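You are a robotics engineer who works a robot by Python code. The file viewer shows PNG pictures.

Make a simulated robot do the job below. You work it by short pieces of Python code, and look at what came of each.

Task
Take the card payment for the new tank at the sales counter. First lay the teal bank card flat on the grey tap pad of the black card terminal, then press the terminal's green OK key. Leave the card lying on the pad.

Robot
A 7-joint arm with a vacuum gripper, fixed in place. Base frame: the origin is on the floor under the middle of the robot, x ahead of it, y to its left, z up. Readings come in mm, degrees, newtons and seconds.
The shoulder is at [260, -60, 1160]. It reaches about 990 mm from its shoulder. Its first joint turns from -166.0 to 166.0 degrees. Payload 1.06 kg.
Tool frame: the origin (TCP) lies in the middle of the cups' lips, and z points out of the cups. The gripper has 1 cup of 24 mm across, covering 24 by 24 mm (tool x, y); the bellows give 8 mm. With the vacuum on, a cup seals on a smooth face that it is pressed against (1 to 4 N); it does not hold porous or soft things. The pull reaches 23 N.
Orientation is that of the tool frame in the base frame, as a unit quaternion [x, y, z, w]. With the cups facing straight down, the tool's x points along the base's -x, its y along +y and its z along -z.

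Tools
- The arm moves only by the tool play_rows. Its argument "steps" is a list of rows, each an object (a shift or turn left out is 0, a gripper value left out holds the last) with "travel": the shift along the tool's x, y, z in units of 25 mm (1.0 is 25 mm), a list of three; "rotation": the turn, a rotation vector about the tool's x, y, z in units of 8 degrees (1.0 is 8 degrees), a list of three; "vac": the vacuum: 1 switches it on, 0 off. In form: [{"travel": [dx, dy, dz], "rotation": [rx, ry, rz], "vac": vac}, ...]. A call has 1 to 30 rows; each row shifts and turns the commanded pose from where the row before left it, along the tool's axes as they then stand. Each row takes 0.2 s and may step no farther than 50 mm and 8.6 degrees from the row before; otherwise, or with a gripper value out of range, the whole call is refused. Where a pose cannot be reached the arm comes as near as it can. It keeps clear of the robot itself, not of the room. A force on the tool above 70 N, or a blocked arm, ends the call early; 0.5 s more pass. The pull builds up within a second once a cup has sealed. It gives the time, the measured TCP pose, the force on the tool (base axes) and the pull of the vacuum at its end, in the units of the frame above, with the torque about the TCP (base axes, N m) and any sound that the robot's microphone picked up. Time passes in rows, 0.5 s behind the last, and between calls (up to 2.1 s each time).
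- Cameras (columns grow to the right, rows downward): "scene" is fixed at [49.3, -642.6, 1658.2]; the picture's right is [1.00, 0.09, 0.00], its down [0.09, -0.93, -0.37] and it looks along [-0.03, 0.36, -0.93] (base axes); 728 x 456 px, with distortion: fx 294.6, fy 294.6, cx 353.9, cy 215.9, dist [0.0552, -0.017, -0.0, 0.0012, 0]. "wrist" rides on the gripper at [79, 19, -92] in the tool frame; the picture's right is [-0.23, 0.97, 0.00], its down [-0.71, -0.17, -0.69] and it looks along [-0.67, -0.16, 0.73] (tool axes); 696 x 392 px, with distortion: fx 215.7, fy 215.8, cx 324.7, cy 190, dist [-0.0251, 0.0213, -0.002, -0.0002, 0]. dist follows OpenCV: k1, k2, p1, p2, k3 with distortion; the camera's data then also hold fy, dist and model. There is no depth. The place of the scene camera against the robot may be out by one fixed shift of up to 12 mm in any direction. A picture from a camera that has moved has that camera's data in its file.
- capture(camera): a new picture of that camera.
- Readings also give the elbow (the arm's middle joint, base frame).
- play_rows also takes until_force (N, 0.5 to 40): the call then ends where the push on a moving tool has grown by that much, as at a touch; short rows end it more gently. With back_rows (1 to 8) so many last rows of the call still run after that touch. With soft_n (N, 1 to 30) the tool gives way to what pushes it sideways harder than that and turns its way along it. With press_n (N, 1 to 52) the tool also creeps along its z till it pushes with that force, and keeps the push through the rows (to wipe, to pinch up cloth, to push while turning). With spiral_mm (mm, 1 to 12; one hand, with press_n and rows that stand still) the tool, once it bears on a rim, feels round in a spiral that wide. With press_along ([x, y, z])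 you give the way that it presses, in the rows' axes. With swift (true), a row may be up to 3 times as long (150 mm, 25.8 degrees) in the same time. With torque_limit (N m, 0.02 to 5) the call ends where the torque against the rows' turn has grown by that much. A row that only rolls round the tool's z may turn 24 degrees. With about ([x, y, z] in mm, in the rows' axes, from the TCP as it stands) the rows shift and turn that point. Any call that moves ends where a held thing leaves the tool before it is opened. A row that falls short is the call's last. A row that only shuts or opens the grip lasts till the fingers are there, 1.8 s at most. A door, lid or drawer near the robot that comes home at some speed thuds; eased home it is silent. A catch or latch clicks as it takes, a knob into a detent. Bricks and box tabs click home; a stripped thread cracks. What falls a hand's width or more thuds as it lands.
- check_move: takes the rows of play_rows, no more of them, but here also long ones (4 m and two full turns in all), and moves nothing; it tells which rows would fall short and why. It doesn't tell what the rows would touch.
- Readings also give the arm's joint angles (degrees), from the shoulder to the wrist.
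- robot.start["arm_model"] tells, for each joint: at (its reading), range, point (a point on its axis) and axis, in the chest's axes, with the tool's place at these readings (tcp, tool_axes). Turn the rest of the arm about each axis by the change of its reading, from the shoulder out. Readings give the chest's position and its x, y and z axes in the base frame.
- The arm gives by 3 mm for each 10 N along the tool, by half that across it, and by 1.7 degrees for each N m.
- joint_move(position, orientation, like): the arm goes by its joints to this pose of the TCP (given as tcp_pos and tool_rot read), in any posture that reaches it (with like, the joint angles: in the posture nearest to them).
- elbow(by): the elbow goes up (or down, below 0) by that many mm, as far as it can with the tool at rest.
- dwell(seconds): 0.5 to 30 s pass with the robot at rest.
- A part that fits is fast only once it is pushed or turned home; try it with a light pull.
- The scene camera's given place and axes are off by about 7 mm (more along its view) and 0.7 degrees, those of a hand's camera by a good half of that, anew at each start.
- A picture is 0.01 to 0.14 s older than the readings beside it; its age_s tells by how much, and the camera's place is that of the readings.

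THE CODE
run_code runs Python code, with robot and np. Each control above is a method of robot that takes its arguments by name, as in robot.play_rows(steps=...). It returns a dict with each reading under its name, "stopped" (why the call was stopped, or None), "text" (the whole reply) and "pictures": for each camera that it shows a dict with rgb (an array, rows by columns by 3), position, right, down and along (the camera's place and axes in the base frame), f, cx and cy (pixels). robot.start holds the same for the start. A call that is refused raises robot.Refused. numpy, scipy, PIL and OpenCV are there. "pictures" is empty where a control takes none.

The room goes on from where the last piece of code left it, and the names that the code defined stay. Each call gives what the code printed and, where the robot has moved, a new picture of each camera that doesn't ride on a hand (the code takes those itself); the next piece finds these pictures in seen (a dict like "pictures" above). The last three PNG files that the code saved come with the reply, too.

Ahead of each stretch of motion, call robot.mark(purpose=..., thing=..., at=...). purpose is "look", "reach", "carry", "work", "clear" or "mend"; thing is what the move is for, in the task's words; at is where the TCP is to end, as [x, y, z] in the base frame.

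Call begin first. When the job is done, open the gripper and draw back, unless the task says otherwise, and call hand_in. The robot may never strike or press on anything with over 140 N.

Request:
begin()

```text
The code runs in /workdir/runs/start0.
time: 0.0
tcp_pos: [474.8, -192.4, 1240.9]
tool_rot: [0.001, 1.0, 0.0, -0.001]
contact_force: [0.2, -0.1, -0.2]
moment: [0.02, 0.01, -0.02]
pull: 0.0
joint angles: [17.5, -20.1, 1.1, 135.7, 0.4, 64.5, -16.7]
elbow: [159.8, -29.8, 1561.1]
chest position: [261.1, 0.2, 1158.9]
chest axes: [[1.0, 0.0002, -0.0008], [-0.0002, 1.0, 0.0003], [0.0008, -0.0003, 1.0]]
at 0 s; pictures: scene
```

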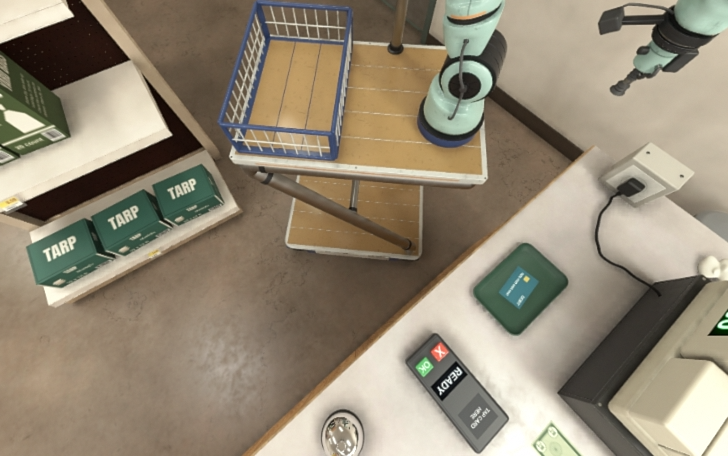

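```python
from PIL import Image
import cv2
print(robot.start.keys())
for k,v in robot.start.items():
    if k not in('pictures','text'): print(k,v)
sc=robot.start['pictures']['scene']
print({k:v for k,v in sc.items() if k!='rgb'})
w=robot.capture(camera='wrist')
print(w['text'])
wr=w['pictures']['wrist']
print({k:v for k,v in wr.items() if k!='rgb'})
Image.fromarray(wr['rgb']).resize((1392,784),Image.LANCZOS).save('w0.png')
Image.fromarray(sc['rgb'][220:456,380:600]).resize((1100,1180),Image.LANCZOS).save('s0.png')
```

```text
dict_keys(['stopped', 'text', 'time', 'tcp_pos', 'tool_rot', 'contact_force', 'moment', 'pull', 'joint angles', 'elbow', 'chest position', 'chest axes', 'pictures', 'arm_model'])
stopped None
time 0.0
tcp_pos [474.8, -192.4, 1240.9]
tool_rot [0.001, 1.0, 0.0, -0.001]
contact_force [0.2, -0.1, -0.2]
moment [0.02, 0.01, -0.02]
pull 0.0
joint angles [17.5, -20.1, 1.1, 135.7, 0.4, 64.5, -16.7]
elbow [159.8, -29.8, 1561.1]
chest position [261.1, 0.2, 1158.9]
chest axes [[1.0, 0.0002, -0.0008], [-0.0002, 1.0, 0.0003], [0.0008, -0.0003, 1.0]]
arm_model {'at': [17.53, -20.14, 1.12, 135.69, 0.41, 64.45, -16.67], 'range': [[-164.0, 164.0], [-84.0, 118.0], [-147.0, 147.0], [2.0, 147.0], [-164.0, 164.0], [-115.0, 115.0], [-172.0, 172.0]], 'point': [[-0.8, -59.7, -149.5], [-0.9, -59.6, 0.5], [-41.7, -46.7, 116.9], [-101.3, -27.1, 402.2], [16.5, -62.1, 387.4], [212.6, -191.8, 280.1], [212.6, -191.9, 210.1]], 'axis': [[0.0008, -0.0003, -1.0], [0.3012, 0.9535, -0.0001], [-0.329, 0.104, 0.9386], [0.2837, 0.9589, -0.0068], [0.8646, -0.2589, -0.4306], [0.2867, 0.958, -0.0004], [0.0006, -0.0005, -1.0]], 'slides': [False, False, False, False, False, False, False], 'tcp': [212.7, -191.9, 82.1], 'tool_axes': [[-1.0, -0.0002, -0.0006], [-0.0002, 1.0, -0.0005], [0.0006, -0.0005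, -1.0]]}
{'position': array([  49.3, -642.6, 1658.2]), 'right': array([0.9957, 0.0927, 0.    ]), 'down': array([ 0.0863, -0.9265, -0.3663]), 'along': array([-0.034 ,  0.3647, -0.9305]), 'f': 294.6, 'cx': 353.9, 'cy': 215.9, 'fy': 294.6, 'dist': array([ 0.0552, -0.017 , -0.    ,  0.0012,  0.    ]), 'model': 'radial', 'age_s': 0.119}
taken
{'position': array([ 396. , -174.7, 1335.5]), 'right': array([ 0.2367,  0.9715, -0.002 ]), 'down': array([ 0.7091, -0.1713,  0.684 ]), 'along': array([ 0.6642, -0.1633, -0.7295]), 'f': 215.7, 'cx': 324.7, 'cy': 190.0, 'fy': 215.8, 'dist': array([-0.0251,  0.0213, -0.002 , -0.0002,  0.    ]), 'model': 'radial', 'age_s': 0.123}
at 0 s; pictures: w0.png, s0.png
```

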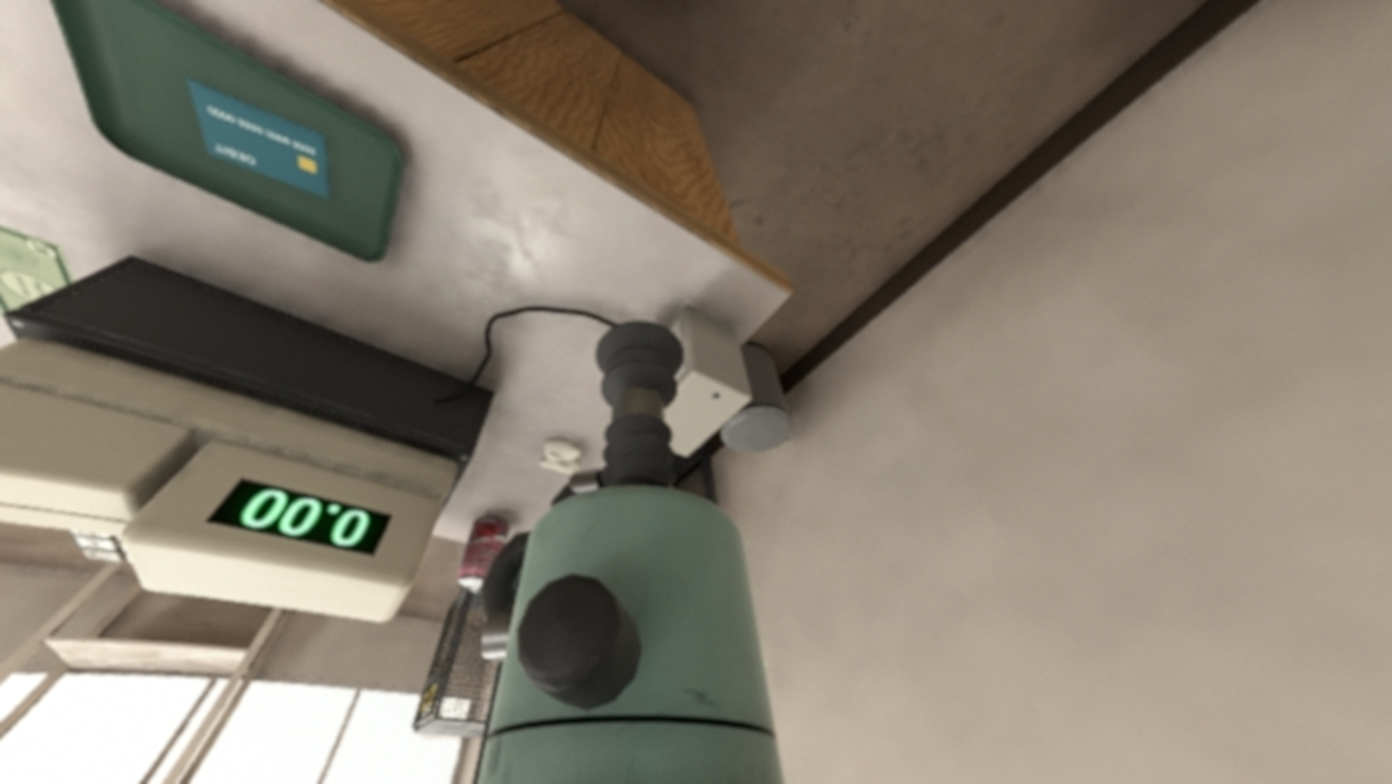

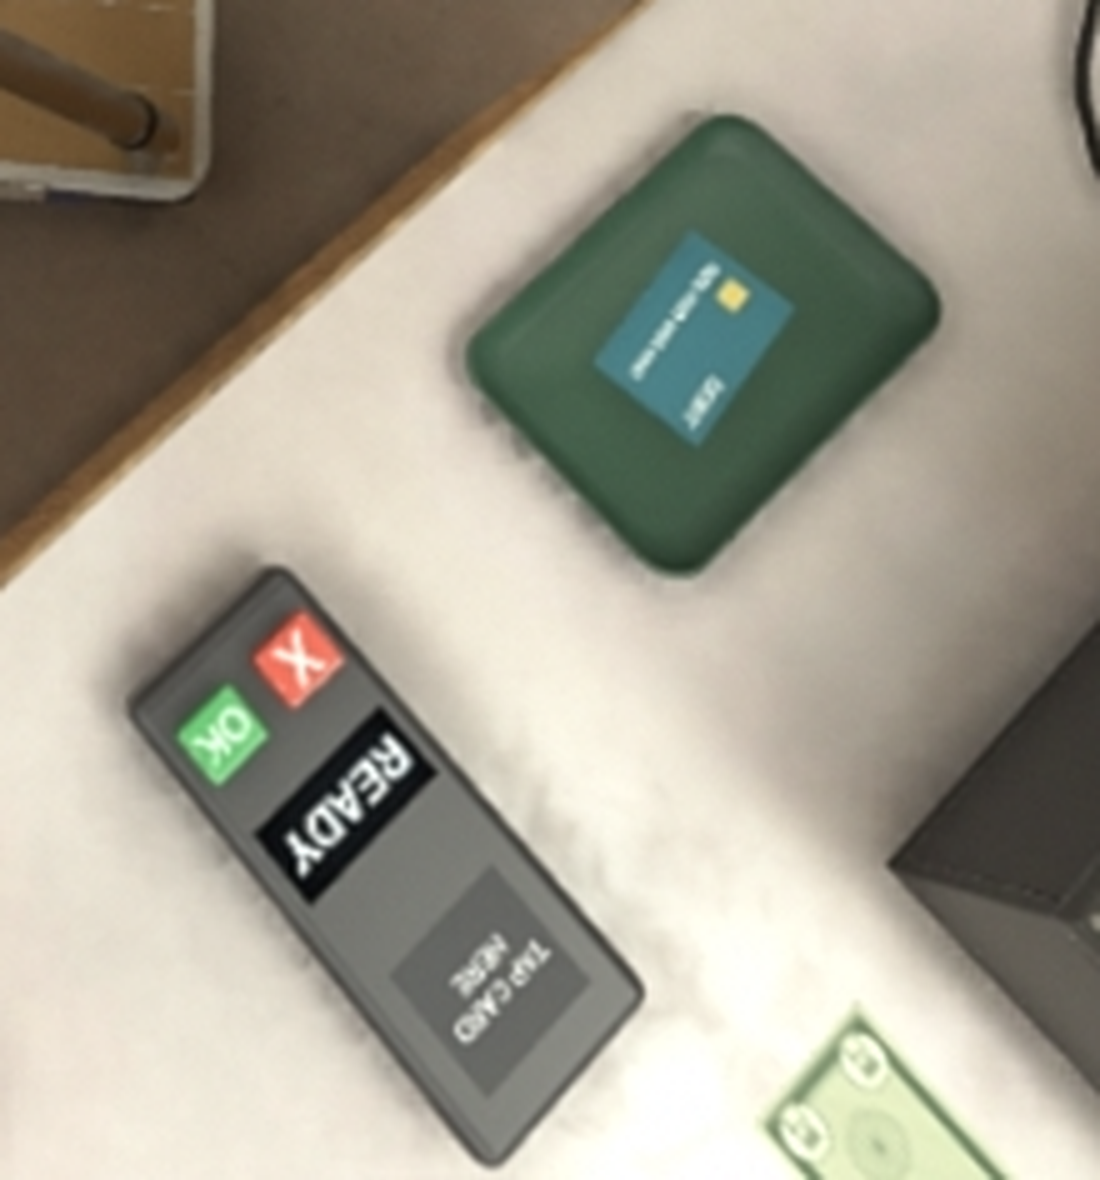

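```python
from scipy.spatial.transform import Rotation as Rot
np.set_printoptions(precision=2,suppress=True)
def KD(c): return np.array([[c['f'],0,c['cx']],[0,c['fy'],c['cy']],[0,0,1]]),np.array(c['dist'],float)
def ray(c,uv):
    K,D=KD(c)
    p=cv2.undistortPointsIter(np.array(uv,float).reshape(1,1,2),K,D,None,None,(3,100,1e-9))[0,0]
    d=p[0]*np.array(c['right'])+p[1]*np.array(c['down'])+np.array(c['along'])
    return np.array(c['position'],float),d/np.linalg.norm(d)
def proj(c,P):
    K,D=KD(c);P=np.atleast_2d(P)-np.array(c['position'])
    q=P@np.array([c['right'],c['down'],c['along']]).T
    return cv2.projectPoints(q.reshape(-1,1,3).astype(float),np.zeros(3),np.zeros(3),K,D)[0].reshape(-1,2)
def onz(c,uv,z):
    o,d=ray(c,uv);return o+d*(z-o[2])/d[2]
def tri(obs):
    A=np.zeros((3,3));b=np.zeros(3);R=[ray(c,uv) for c,uv in obs]
    for o,d in R:
        M=np.eye(3)-np.outer(d,d);A+=M;b+=M@o
    P=np.linalg.solve(A,b)
    return P,[np.linalg.norm(np.cross(P-o,d)) for o,d in R]
def S(x,y): return (380+(x+.5)/5-.5,220+(y+.5)/5-.5)
def W(x,y): return ((x+.5)/2-.5,(y+.5)/2-.5)
cs=[S(693,230),S(796,305),S(697,447),S(594,361)]
cw=[W(324,132),W(329,197),W(209,156),W(188,80)]
Ps=[]
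for a,b in zip(cs,cw):
    P,e=tri([(sc,a),(wr,b)]);Ps.append(P);print(P,e)
Ps=np.array(Ps);print(Ps.mean(0),[np.linalg.norm(Ps[i]-Ps[(i+1)%4]) for i in range(4)])
for z in (940,960,980,1000,1020,1040):
    for c,pp in((sc,cs),(wr,cw)):
        Q=np.array([onz(c,p,z) for p in pp]);print(z,Q.mean(0),np.array([np.linalg.norm(Q[i]-Q[(i+1)%4]) for i in range(4)]))
print('counter corner',tri([(sc,(595,146)),(wr,W(793,291))]))
print('drawer corner',tri([(sc,S(890,865)),(wr,W(133,256))]))
Image.fromarray(sc['rgb'][0:456,364:728]).resize((1092,1368),Image.LANCZOS).save('s1.png')
```

```text
[ 424.57 -453.85  946.3 ] [np.float64(2.176499475719615), np.float64(2.1764994757195057)]
[ 467.4  -485.81  947.96] [np.float64(1.0000188373184227), np.float64(1.00001883731844)]
[ 416.56 -555.29  948.23] [np.float64(0.62764269608182), np.float64(0.6276426960820175)]
[ 373.87 -521.54  948.47] [np.float64(0.13467225473640934), np.float64(0.13467225473637628)]
[ 420.6  -504.12  947.74] [np.float64(53.46375968995383), np.float64(86.10035295292553), np.float64(54.41478785358932), np.float64(84.60081842249697)]
940 [ 425.34 -502.85  940.  ] [53.29 87.66 54.2  85.2 ]
940 [ 420.47 -510.33  940.  ] [56.61 88.16 56.32 87.65]
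960 [ 414.87 -506.74  960.  ] [51.81 85.22 52.69 82.83]
960 [ 419.23 -493.36  960.  ] [53.75 83.7  53.47 83.21]
980 [ 404.4  -510.63  980.  ] [50.32 82.78 51.18 80.46]
980 [ 417.99 -476.39  980.  ] [50.88 79.24 50.63 78.78]
1000 [ 393.93 -514.52 1000.  ] [48.84 80.34 49.67 78.09]
1000 [ 416.75 -459.42 1000.  ] [48.02 74.78 47.78 74.35]
1020 [ 383.46 -518.41 1020.  ] [47.36 77.9  48.16 75.71]
1020 [ 415.52 -442.44 1020.  ] [45.16 70.32 44.93 69.92]
1040 [ 372.99 -522.31 1040.  ] [45.87 75.46 46.65 73.34]
1040 [ 414.28 -425.47 1040.  ] [42.3  65.87 42.08 65.49]
counter corner (array([674.64, -85.21, 933.45]), [np.float64(3.4766545188241778), np.float64(3.4766545188241493)])
drawer corner (array([ 473.93, -711.62,  945.18]), [np.float64(0.053408005494602555), np.float64(0.05340800549458662)])
at 0 s; pictures: s1.png
```

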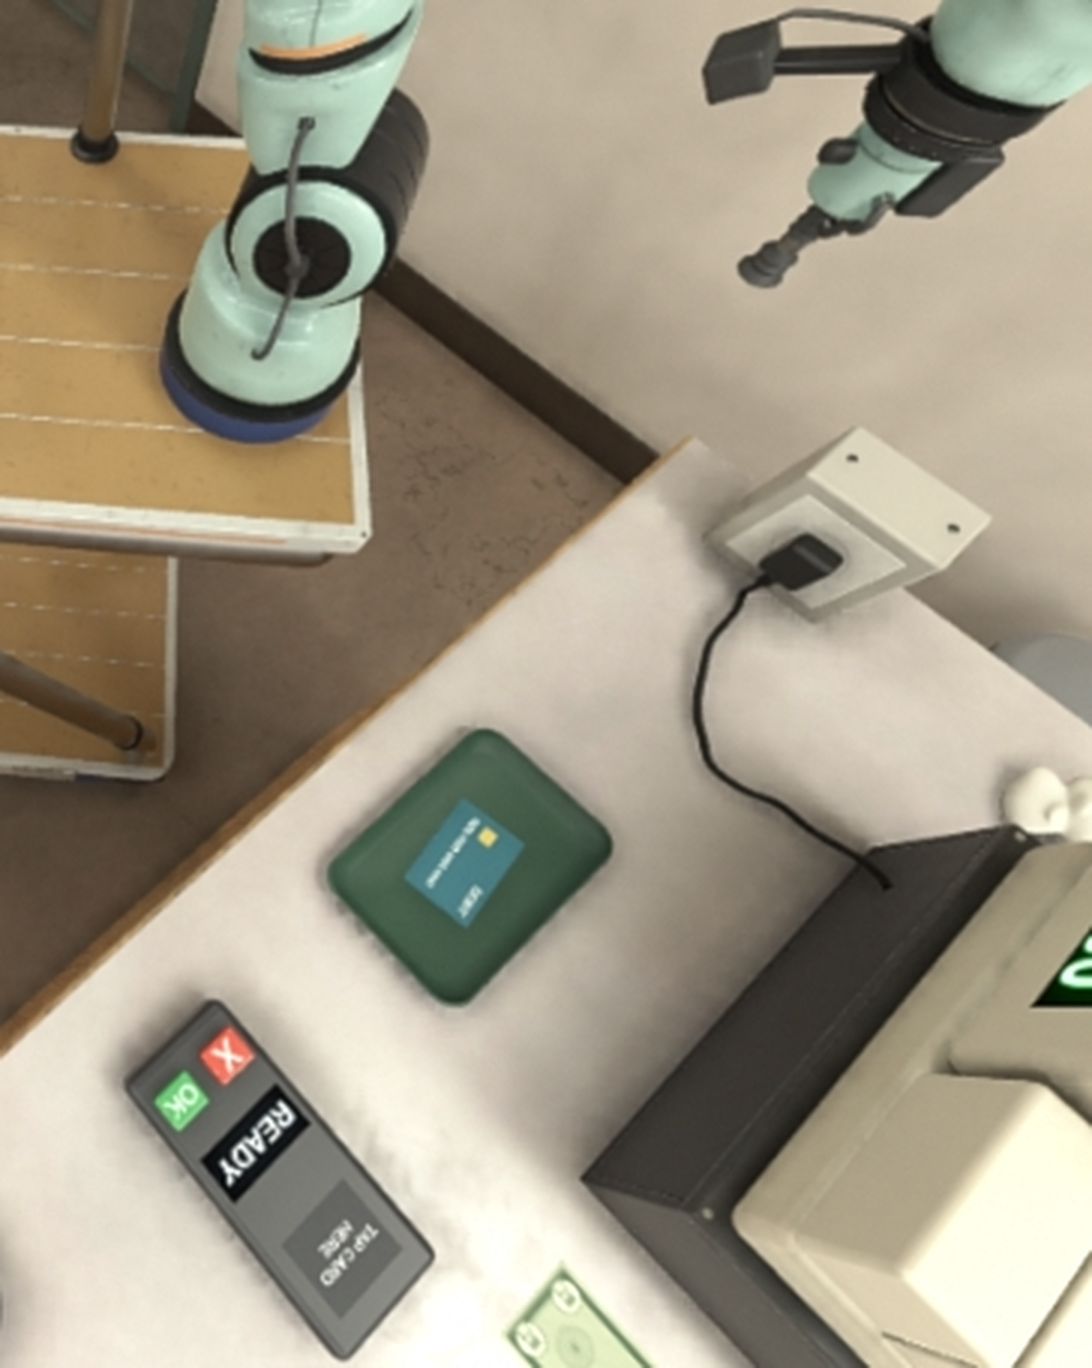

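```python
pad_s=[S(494,862),S(590,978),S(487,1098),S(390,975)]
ok_s=[S(229,684),S(269,735),S(218,786),S(177,737)]
x_s=[S(303,610),S(344,657),S(295,708),S(254,659)]
disp_s=[S(382,705),S(438,771),S(312,905),S(255,833)]
for nm,pp in(('pad',pad_s),('ok',ok_s),('x',x_s),('disp',disp_s)):
  for z in (960,980):
    Q=np.array([onz(sc,p,z) for p in pp]);E=np.roll(Q,-1,0)-Q
    print(nm,z,Q.mean(0),np.linalg.norm(E,axis=1),np.degrees(np.arctan2(E[:,1],E[:,0])))
E=np.roll(Ps,-1,0)-Ps;print(np.degrees(np.arctan2(E[:,1],E[:,0])))
print('tcp in scene',proj(sc,robot.start['tcp_pos']),'in wrist',proj(wr,robot.start['tcp_pos']))
def S1(x,y): return (364+(x+.5)/3-.5,(y+.5)/3-.5)
print('drawer top corner',tri([(sc,S1(708,1214)),(wr,W(17,322))]))
print('drawer top corner2',tri([(sc,S1(1018,833)),(wr,W(464,458))]))
print('display',tri([(sc,S1(1033,1006)),(wr,W(241,478))]))
```

```text
pad 960 [ 304.95 -765.64  960.  ] [49.   60.63 49.57 60.93] [ -46.05 -134.88  134.31   44.59]
pad 980 [ 297.63 -762.11  980.  ] [47.6  58.89 48.15 59.19] [ -46.05 -134.88  134.31   44.59]
ok 960 [ 201.55 -692.78  960.  ] [23.88 29.67 23.35 30.9 ] [ -46.56 -135.58  136.42   45.44]
ok 980 [ 197.19 -691.34  980.  ] [23.2  28.82 22.68 30.02] [ -46.56 -135.58  136.42   45.44]
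x 960 [ 233.61 -660.51  960.  ] [23.5  30.11 23.76 29.92] [ -44.51 -134.4   135.04   45.12]
x 980 [ 228.33 -660.    980.  ] [22.83 29.24 23.08 29.06] [ -44.51 -134.4   135.04   45.12]
disp 960 [ 251.87 -711.77  960.  ] [30.82 74.54 31.64 74.59] [ -45.39 -135.14  134.68   44.23]
disp 980 [ 246.07 -709.78  980.  ] [29.94 72.41 30.73 72.45] [ -45.39 -135.14  134.68   44.23]
[ -36.72 -126.2   141.67   53.16]
tcp in scene [[618.91  86.5 ]] in wrist [[327.56 179.93]]
drawer top corner (array([ 480.83, -711.66, 1047.27]), [np.float64(0.049335909562605335), np.float64(0.049335909562652734)])
drawer top corner2 (array([ 726.06, -468.88, 1046.19]), [np.float64(0.027617286817743544), np.float64(0.027617286817867525)])
display (array([ 615.23, -586.43, 1126.8 ]), [np.float64(0.33476746959565556), np.float64(0.33476746959555326)])
at 0 s; pictures: none, as the robot has not moved
```

```python
def Rdown(yaw): return Rot.from_euler('z',yaw,degrees=True)*Rot.from_quat([0,1,0,0])
def rows_from(p0,R0,poses,vac=None):
    rows=[];p=np.array(p0,float);R=R0
    for q,Q in poses:
        r={'travel':(R.inv().apply(np.array(q)-p)/25).tolist(),'rotation':(np.degrees((R.inv()*Q).as_rotvec())/8).tolist()}
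        if vac is not None:r['vac']=vac
        rows.append(r);p=np.array(q,float);R=Q
    return rows
def curve(ctrl,R0,R1,n):
    from math import comb
    C=np.array(ctrl,float);m=len(C)-1;t=np.linspace(0,1,600)
    B=sum(comb(m,i)*((1-t)**(m-i)*t**i)[:,None]*C[i] for i in range(m+1))
    L=np.r_[0,np.cumsum(np.linalg.norm(np.diff(B,axis=0),axis=1))]
    u=np.linspace(0,1,n+1)[1:];s=3*u**2-2*u**3
    rv=(R0.inv()*R1).as_rotvec()
    return [(np.array([np.interp(k*L[-1],L,B[:,j]) for j in range(3)]),R0*Rot.from_rotvec(rv*k)) for k in s]
def show(r):
    print(r['text'])
p0=np.array(robot.start['tcp_pos']);R0=Rot.from_quat(robot.start['tool_rot'])
tgt=np.array([420.5,-504,1005]);R1=Rdown(-60)
rows=rows_from(p0,R0,curve([p0,tgt+[0,0,110],tgt],R0,R1,14),vac=0)
print([round(np.linalg.norm(r['travel'])*25) for r in rows])
c=robot.check_move(steps=rows);print(c['text'])
```

```text
[6, 17, 26, 33, 38, 42, 44, 44, 42, 38, 33, 26, 17, 6]
every row is in reach
at 0 s; pictures: scene
```

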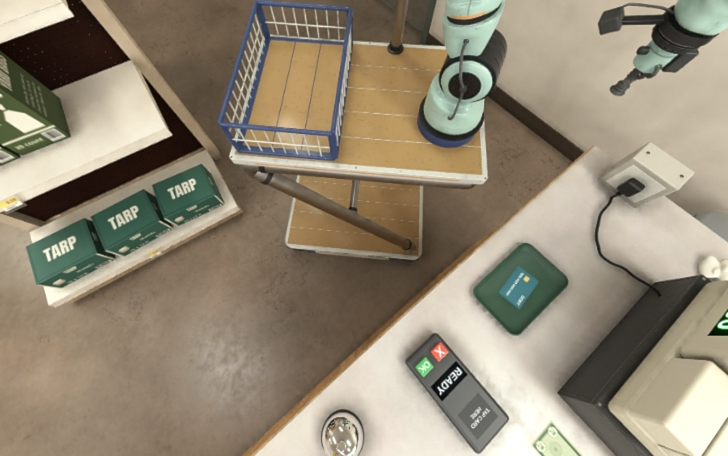

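```python
robot.mark(purpose='reach',thing='teal bank card',at=[420.5,-504,947])
r=robot.play_rows(steps=rows);show(r);r1=r
w1=robot.capture(camera='wrist')['pictures']['wrist']
Image.fromarray(w1['rgb']).resize((1392,784),Image.LANCZOS).save('w1.png')
```

```text
time: 4.0
tcp_pos: [420.9, -503.9, 1007.5]
tool_rot: [0.5, 0.866, 0.001, 0.001]
contact_force: [0.3, -0.3, 0.4]
moment: [0.02, 0.02, 0.02]
pull: 0.1
joint angles: [46.4, 33.3, -19.9, 114.8, 19.2, 34.9, -19.2]
elbow: [428.5, -255.9, 1486.9]
joints allow a turn about the tool's z of: [230.0, -230.0]
chest position: [262.6, -0.6, 1158.7]
chest axes: [[1.0, 0.0, -0.0009], [0.0, 1.0, 0.001], [0.0009, -0.001, 1.0]]
at 4 s; pictures: scene, w1.png
```

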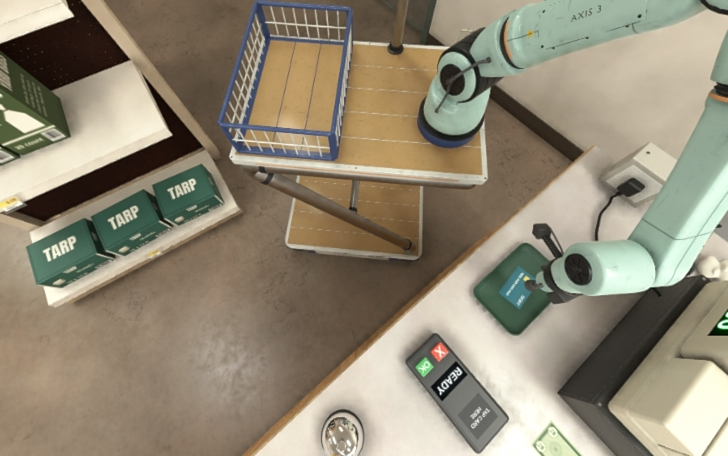

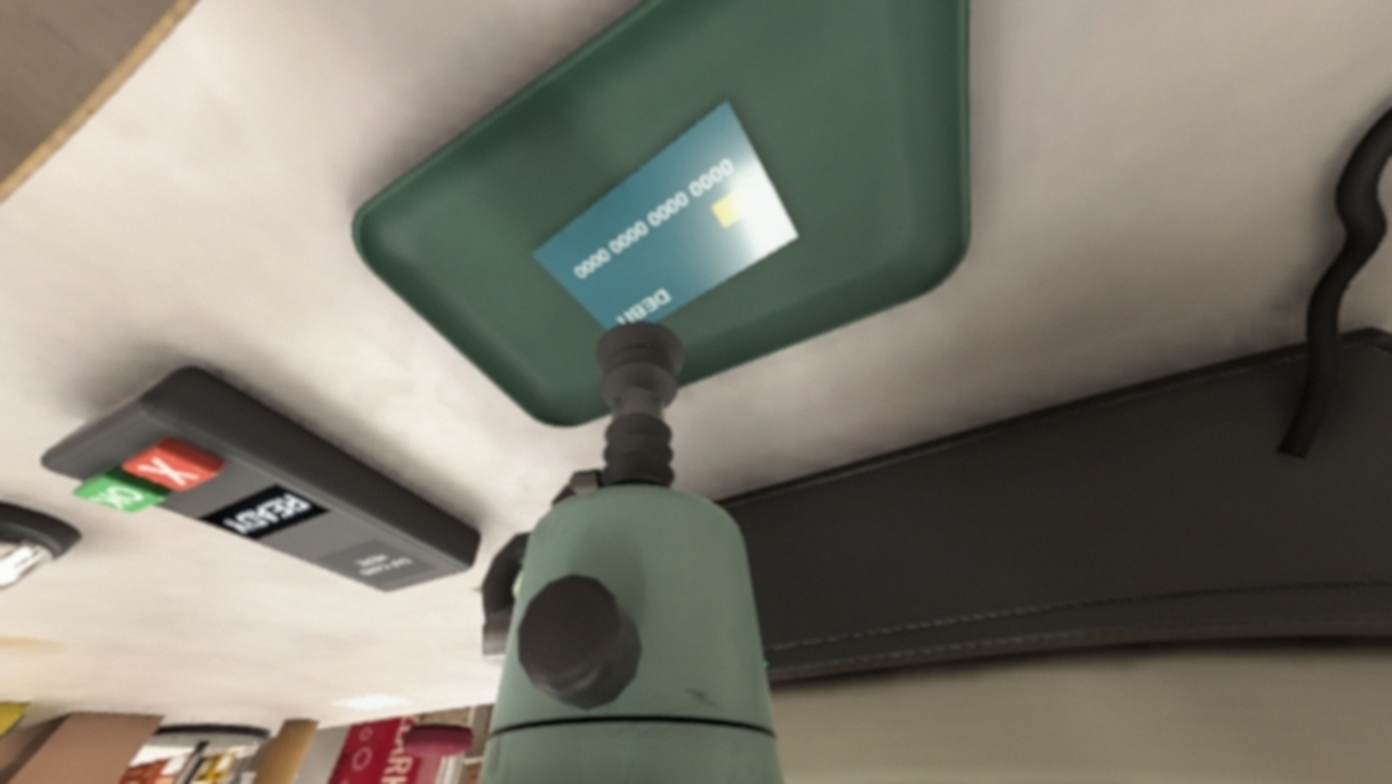

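```python
def avgcap(cam,n=6):
    L=[robot.capture(camera=cam)['pictures'][cam] for _ in range(n)]
    c=dict(L[-1]);c['rgb']=np.mean([l['rgb'].astype(float) for l in L],0).round().astype(np.uint8);return c
def crop(c,x0,y0,x1,y1,k,name,gain=1):
    a=np.clip(c['rgb'][y0:y1,x0:x1].astype(float)*gain,0,255).astype(np.uint8)
    Image.fromarray(a).resize(((x1-x0)*k,(y1-y0)*k),Image.BICUBIC).save(name)
    return lambda x,y:(x0+(x+.5)/k-.5,y0+(y+.5)/k-.5)
w1=avgcap('wrist');s1=avgcap('scene')
print({k:v for k,v in w1.items() if k!='rgb'})
A=crop(w1,250,40,420,250,5,'a.png',1.3)
B=crop(w1,10,170,250,310,6,'b.png')
C=crop(s1,490,240,580,320,12,'c.png',1.3)
```

```text
{'position': array([ 398.4, -426.8, 1100.3]), 'right': array([0.96, 0.28, 0.  ]), 'down': array([ 0.2 , -0.7 ,  0.68]), 'along': array([ 0.2 , -0.66, -0.73]), 'f': 215.7, 'cx': 324.7, 'cy': 190.0, 'fy': 215.8, 'dist': array([-0.03,  0.02, -0.  , -0.  ,  0.  ]), 'model': 'radial', 'age_s': 0.112}
at 4 s; pictures: a.png, b.png, c.png
```

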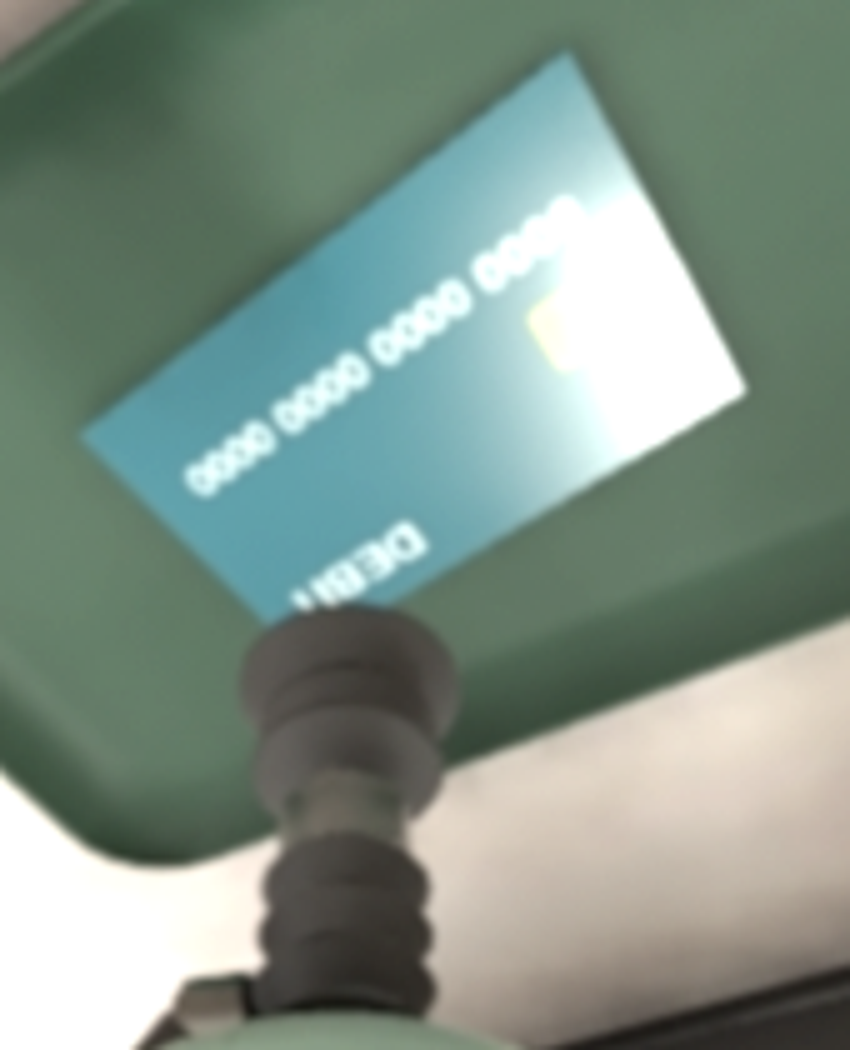

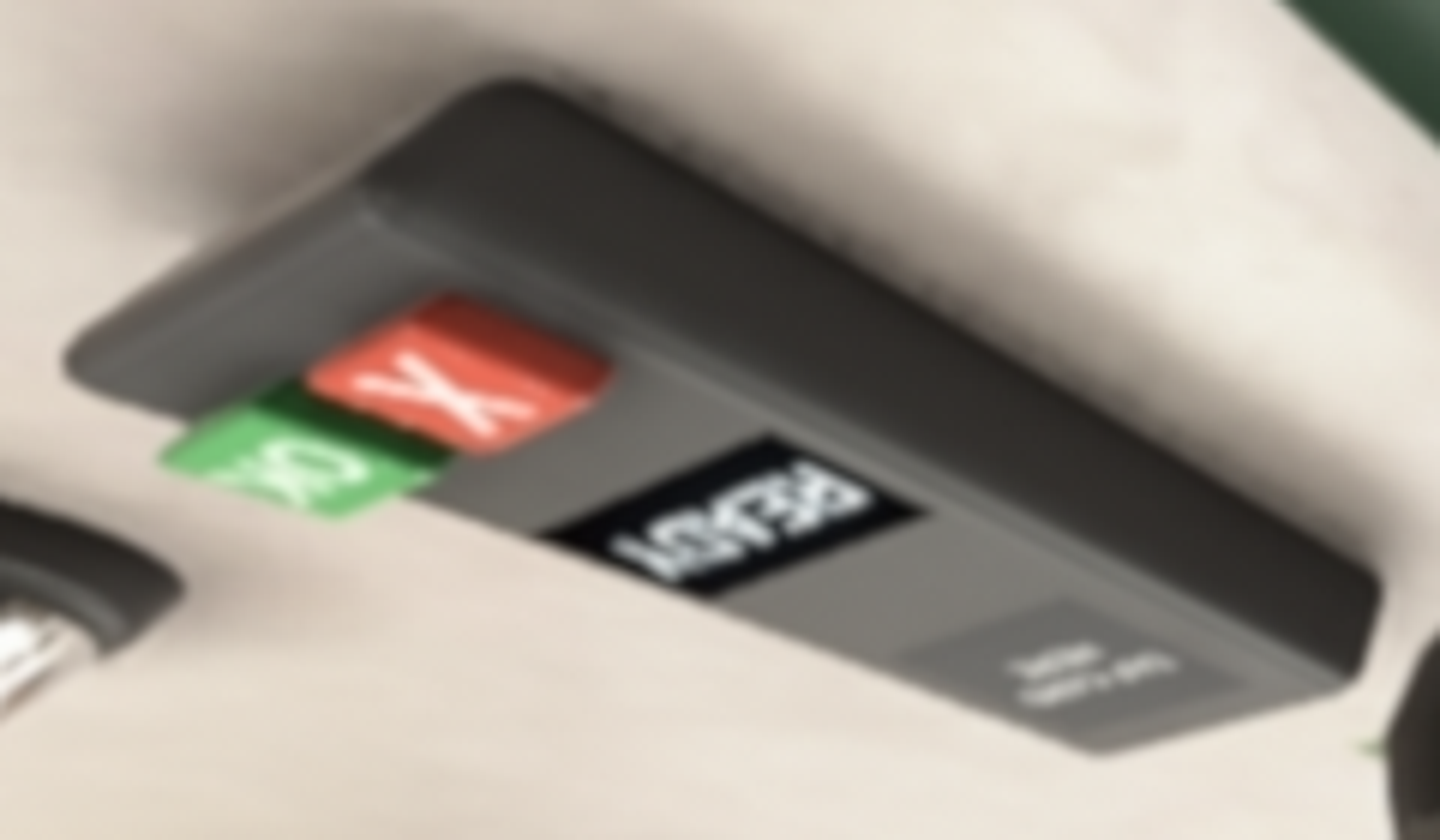

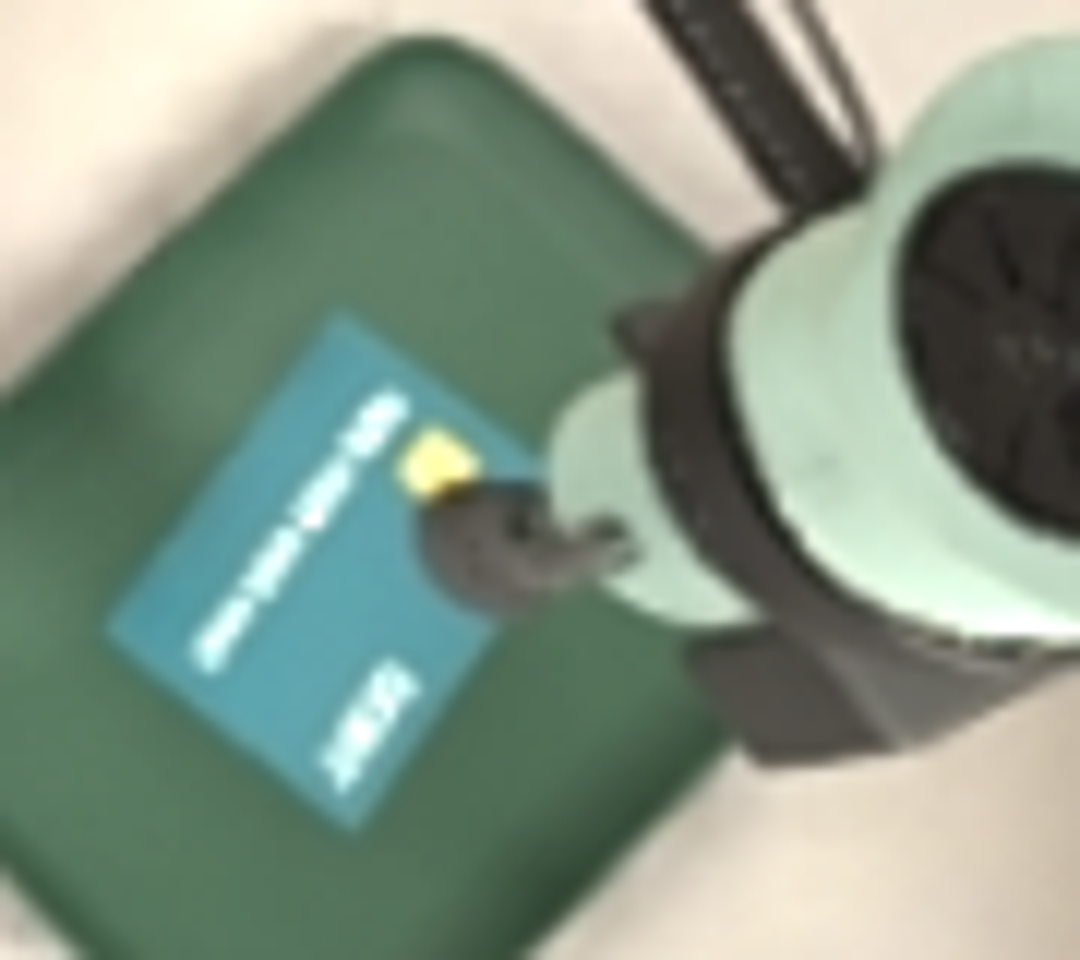

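```python
from scipy.optimize import least_squares
def adj(c,x):
    M=np.array([c['right'],c['down'],c['along']]).T
    d=dict(c);d['position']=np.array(c['position'])+M@x[:3]
    M2=M@Rot.from_rotvec(np.radians(x[3:6])).as_matrix()
    d['right'],d['down'],d['along']=M2.T;return d
def rect(c,yaw,L,Wd):
    u=np.array([np.cos(np.radians(yaw)),np.sin(np.radians(yaw)),0]);v=np.array([u[1],-u[0],0])
    return np.array([c+u*L/2-v*Wd/2,c+u*L/2+v*Wd/2,c-u*L/2+v*Wd/2,c-u*L/2-v*Wd/2])
def model(x):
    return dict(card=rect(x[12:15],x[15],85.6,54),
      pad=rect(x[16:19],x[19],x[20],x[21]),
      disp=rect(np.r_[x[22:24],x[18]],x[19],x[24],x[25]),
      ok=rect(x[26:29],x[19],x[29],x[30]),
      x=rect(np.r_[x[31:33],x[28]],x[19],x[29],x[30]))
OBS=[('s',sc,'card',cs),('w',wr,'card',cw),('w',w1,'card',[A(568,48),A(747,390),None,A(78,435)]),
 ('s',sc,'pad',pad_s),('s',sc,'disp',disp_s),('s',sc,'ok',ok_s),('s',sc,'x',x_s),
 ('w',w1,'pad',[B(1066,594),B(1254,690),B(1085,733),B(893,660)]),
 ('w',w1,'disp',[B(771,431),B(931,514),B(708,600),B(535,538)]),
 ('w',w1,'ok',[B(256,402),B(432,478),B(335,521),B(156,461)]),
 ('w',w1,'x',[B(413,320),B(595,402),B(483,457),B(303,385)])]
FIX=[('w',w1,r1['tcp_pos'],A(350,688),0.5),('s',sc,robot.start['tcp_pos'],S1(760,268),1),('s',sc,r1['tcp_pos'],C(487,545),0.7)]
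EXTRA=[]
def res(x):
    m=model(x);o=[x[:3]/7,x[3:6]/.6,x[6:9]/3,x[9:12]/.4]
    for k,c,n,uv in OBS:
        q=proj(adj(c,x[:6] if k=='s' else x[6:12]),m[n])
        for a,b in zip(q,uv):
            if b is not None:o.append((a-b)/(.4 if k=='s' else .7))
    for k,c,P,uv,s in FIX:o.append((proj(adj(c,x[:6] if k=='s' else x[6:12]),np.array(P))[0]-uv)/s)
    for f in EXTRA:o.append(np.atleast_1d(f(x)))
    return np.concatenate(o)
x0=np.r_[np.zeros(12),420,-504,947,53,298,-762,975,45,60,48,246,-710,73,30,197,-691,982,30,23,228,-660]
def solve(x0):
    f=least_squares(res,x0);x=f.x;sd=np.sqrt(np.diag(np.linalg.inv(f.jac.T@f.jac)))
    print('rms',np.sqrt(np.mean(f.fun**2)),'max',abs(f.fun).max())
    for n,a,b in(('scene',0,6),('wrist',6,12),('card',12,16),('pad',16,22),('disp',22,26),('ok',26,31),('x',31,33)):print(n,x[a:b],sd[a:b])
    return x
X=solve(x0)
```

```text
rms 0.680494215032764 max 2.256060993739502
scene [ 4.64 -2.85 -0.42 -0.12 -0.03 -0.41] [3.61 4.21 2.82 0.27 0.26 0.21]
wrist [ 1.29  1.69  3.69 -0.28  0.48  0.04] [0.44 0.5  1.41 0.2  0.18 0.15]
card [ 428.33 -499.6   946.     53.19] [0.48 0.88 1.35 0.32]
pad [ 308.6  -760.75  971.34   45.23   59.37   49.07] [1.02 1.76 1.45 0.31 0.73 0.6 ]
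disp [ 255.66 -707.88   73.09   30.67] [0.97 1.56 0.76 0.51]
ok [ 204.26 -688.77  978.32   29.82   22.72] [1.11 1.5  1.31 0.49 0.3 ]
x [ 235.41 -657.39] [0.92 1.38]
at 4 s; pictures: none, as the robot has not moved
```

```python
robot.mark(purpose='reach',thing='teal bank card',at=[428.3,-499.6,945])
p=np.array(r1['tcp_pos']);t=np.array([428.3,-499.6,956])
r=robot.play_rows(steps=rows_from(p,R1,curve([p,t+[0,0,20],t],R1,R1,5),vac=0));show(r)
r=robot.play_rows(steps=[{'travel':[0,0,1.5/25],'vac':1}]*14,until_force=2.5);show(r);r2=r
w2=robot.capture(camera='wrist')['pictures']['wrist']
Image.fromarray(w2['rgb']).resize((1392,784),Image.LANCZOS).save('w2.png')
```

```text
time: 5.4
tcp_pos: [428.1, -501.1, 954.5]
tool_rot: [0.5, 0.866, 0.002, 0.0]
contact_force: [0.2, -0.5, 0.5]
moment: [-0.02, 0.03, 0.0]
pull: 0.0
joint angles: [48.2, 39.1, -16.7, 114.9, 22.1, 29.0, -20.8]
elbow: [444.6, -283.9, 1455.6]
joints allow a turn about the tool's z of: [230.0, -230.0]
chest position: [262.6, -0.7, 1158.7]
chest axes: [[1.0, 0.0, -0.001], [0.0, 1.0, 0.0011], [0.001, -0.0011, 1.0]]
time: 7.5
tcp_pos: [427.4, -499.4, 944.4]
tool_rot: [0.5, 0.866, 0.002, 0.0]
contact_force: [0.2, -0.2, 0.3]
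moment: [0.01, 0.03, 0.0]
pull: 14.4
joint angles: [48.6, 40.2, -16.1, 114.8, 22.5, 28.1, -21.1]
elbow: [446.1, -287.6, 1448.9]
joints allow a turn about the tool's z of: [230.0, -230.0]
chest position: [262.5, -0.3, 1158.8]
chest axes: [[1.0, 0.0, -0.0008], [0.0, 1.0, 0.0008], [0.0008, -0.0008, 1.0]]
stopped in row 8: the force on the tool changed by as much as was asked; the commanded pose now lies on the row's line, as far along as the tool got
at 7 s; pictures: scene, w2.png
```

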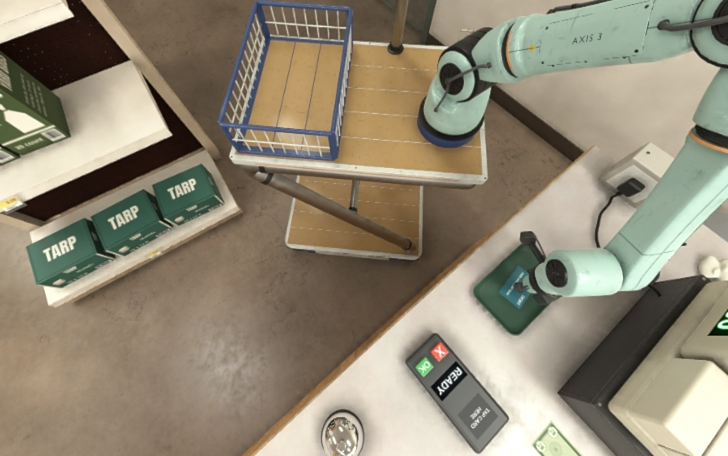

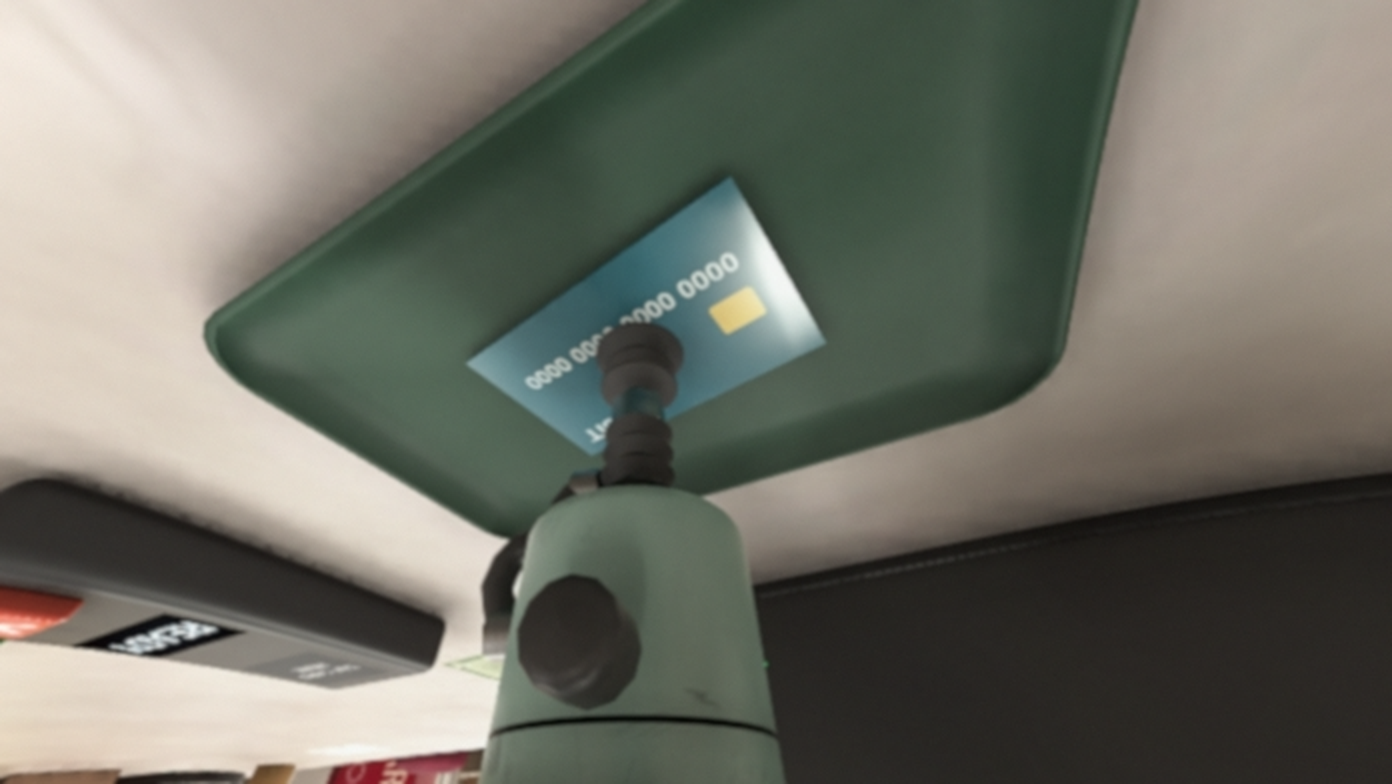

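```python
c2=[W(731,177),W(827,343),W(590,457),W(466,363)]
wa=adj(w2,X[6:12])
for z in (943,944.5,946,947.5):
    Q=np.array([onz(wa,p,z) for p in c2]);E=np.roll(Q,-1,0)-Q
    print(z,Q.mean(0),np.linalg.norm(E,axis=1),np.degrees(np.arctan2(E[:,1],E[:,0])))
OBS.append(('w',w2,'card',c2))
OBS.append(('w',w2,'disp',[W(180,614),W(244,632),W(147,660),W(74,646)]))
X=solve(X)
p=np.array(r2['tcp_pos']);R2=Rdown(-68);t=np.array([X[16]-.8,X[17],997])
poses=curve([p,p+[0,0,130],t+[10,20,65],t],R1,R2,13)
for q,_ in poses:print(q)
rows=rows_from(p,R1,poses,vac=1)
print(robot.check_move(steps=rows)['text'])
```

```text
943 [ 428.43 -500.96  943.  ] [55.41 88.92 55.59 87.51] [ -36.83 -127.14  141.71   52.75]
944.5 [ 428.1  -499.76  944.5 ] [54.53 87.52 54.71 86.13] [ -36.83 -127.14  141.71   52.75]
946 [ 427.76 -498.55  946.  ] [53.66 86.12 53.83 84.75] [ -36.83 -127.14  141.71   52.75]
947.5 [ 427.42 -497.34  947.5 ] [52.79 84.71 52.96 83.36] [ -36.83 -127.14  141.71   52.75]
rms 1.1044073163220856 max 4.898247457801241
scene [ 7.27  0.98 -0.6   0.1  -0.22 -0.57] [3.43 3.97 2.51 0.26 0.25 0.2 ]
wrist [ 0.81  2.47  3.64  0.09  0.72 -0.11] [0.38 0.41 1.32 0.14 0.15 0.13]
card [ 428.09 -499.06  945.53   53.17] [0.37 0.81 1.08 0.24]
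pad [ 309.91 -760.26  970.49   44.82   59.09   48.93] [0.88 1.45 1.13 0.28 0.71 0.58]
disp [ 256.78 -707.87   74.04   28.19] [0.85 1.29 0.68 0.37]
ok [ 205.57 -688.97  977.68   29.49   22.75] [0.94 1.25 1.13 0.48 0.3 ]
x [ 236.4  -657.58] [0.79 1.15]
[ 427.32 -499.57  950.32]
[ 426.24 -501.97  966.58]
[ 422.01 -511.37  989.38]
[ 412.97 -531.48 1012.17]
[ 399.75 -560.82 1029.52]
[ 384.11 -595.51 1040.09]
[ 367.55 -632.2  1044.42]
[ 351.27 -668.19 1043.28]
[ 336.33 -701.13 1037.39]
[ 323.79 -728.65 1027.48]
[ 314.79 -748.24 1014.7 ]
[ 310.19 -758.05 1002.38]
[ 309.11 -760.26  997.  ]
every row is in reach
at 7 s; pictures: scene
```

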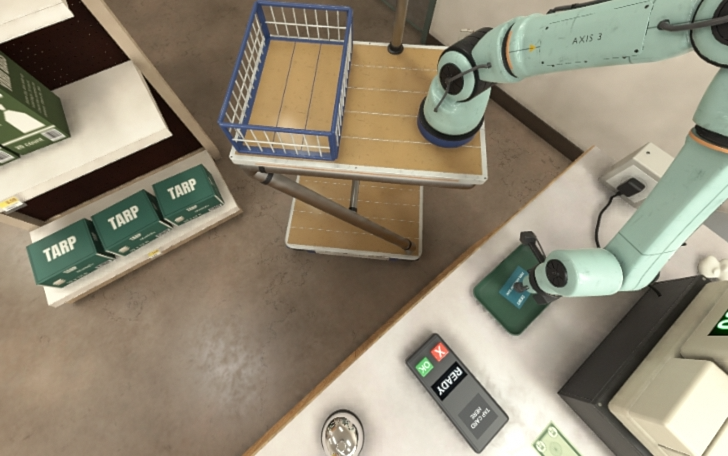

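```python
OBS.pop()
robot.mark(purpose='carry',thing='teal bank card',at=[309,-760.3,971])
r=robot.play_rows(steps=rows);show(r);r3=r
w3=avgcap('wrist');s3=avgcap('scene')
Image.fromarray(w3['rgb']).resize((1392,784),Image.LANCZOS).save('w3.png')
D=crop(w3,130,0,430,250,5,'d.png',1.2)
```

```text
time: 10.3
tcp_pos: [310.5, -759.8, 997.4]
tool_rot: [0.559, 0.829, 0.0, -0.002]
contact_force: [0.1, 0.7, 0.3]
moment: [-0.01, 0.02, -0.05]
pull: 14.9
joint angles: [72.9, 58.8, -15.6, 62.3, 15.2, 60.8, -20.7]
elbow: [359.8, -424.0, 1344.4]
joints allow a turn about the tool's z of: [210.0, -190.0]
chest position: [262.4, -0.8, 1158.8]
chest axes: [[1.0, 0.0, -0.0008], [0.0, 1.0, 0.0012], [0.0008, -0.0012, 1.0]]
at 10 s; pictures: scene, w3.png, d.png
```

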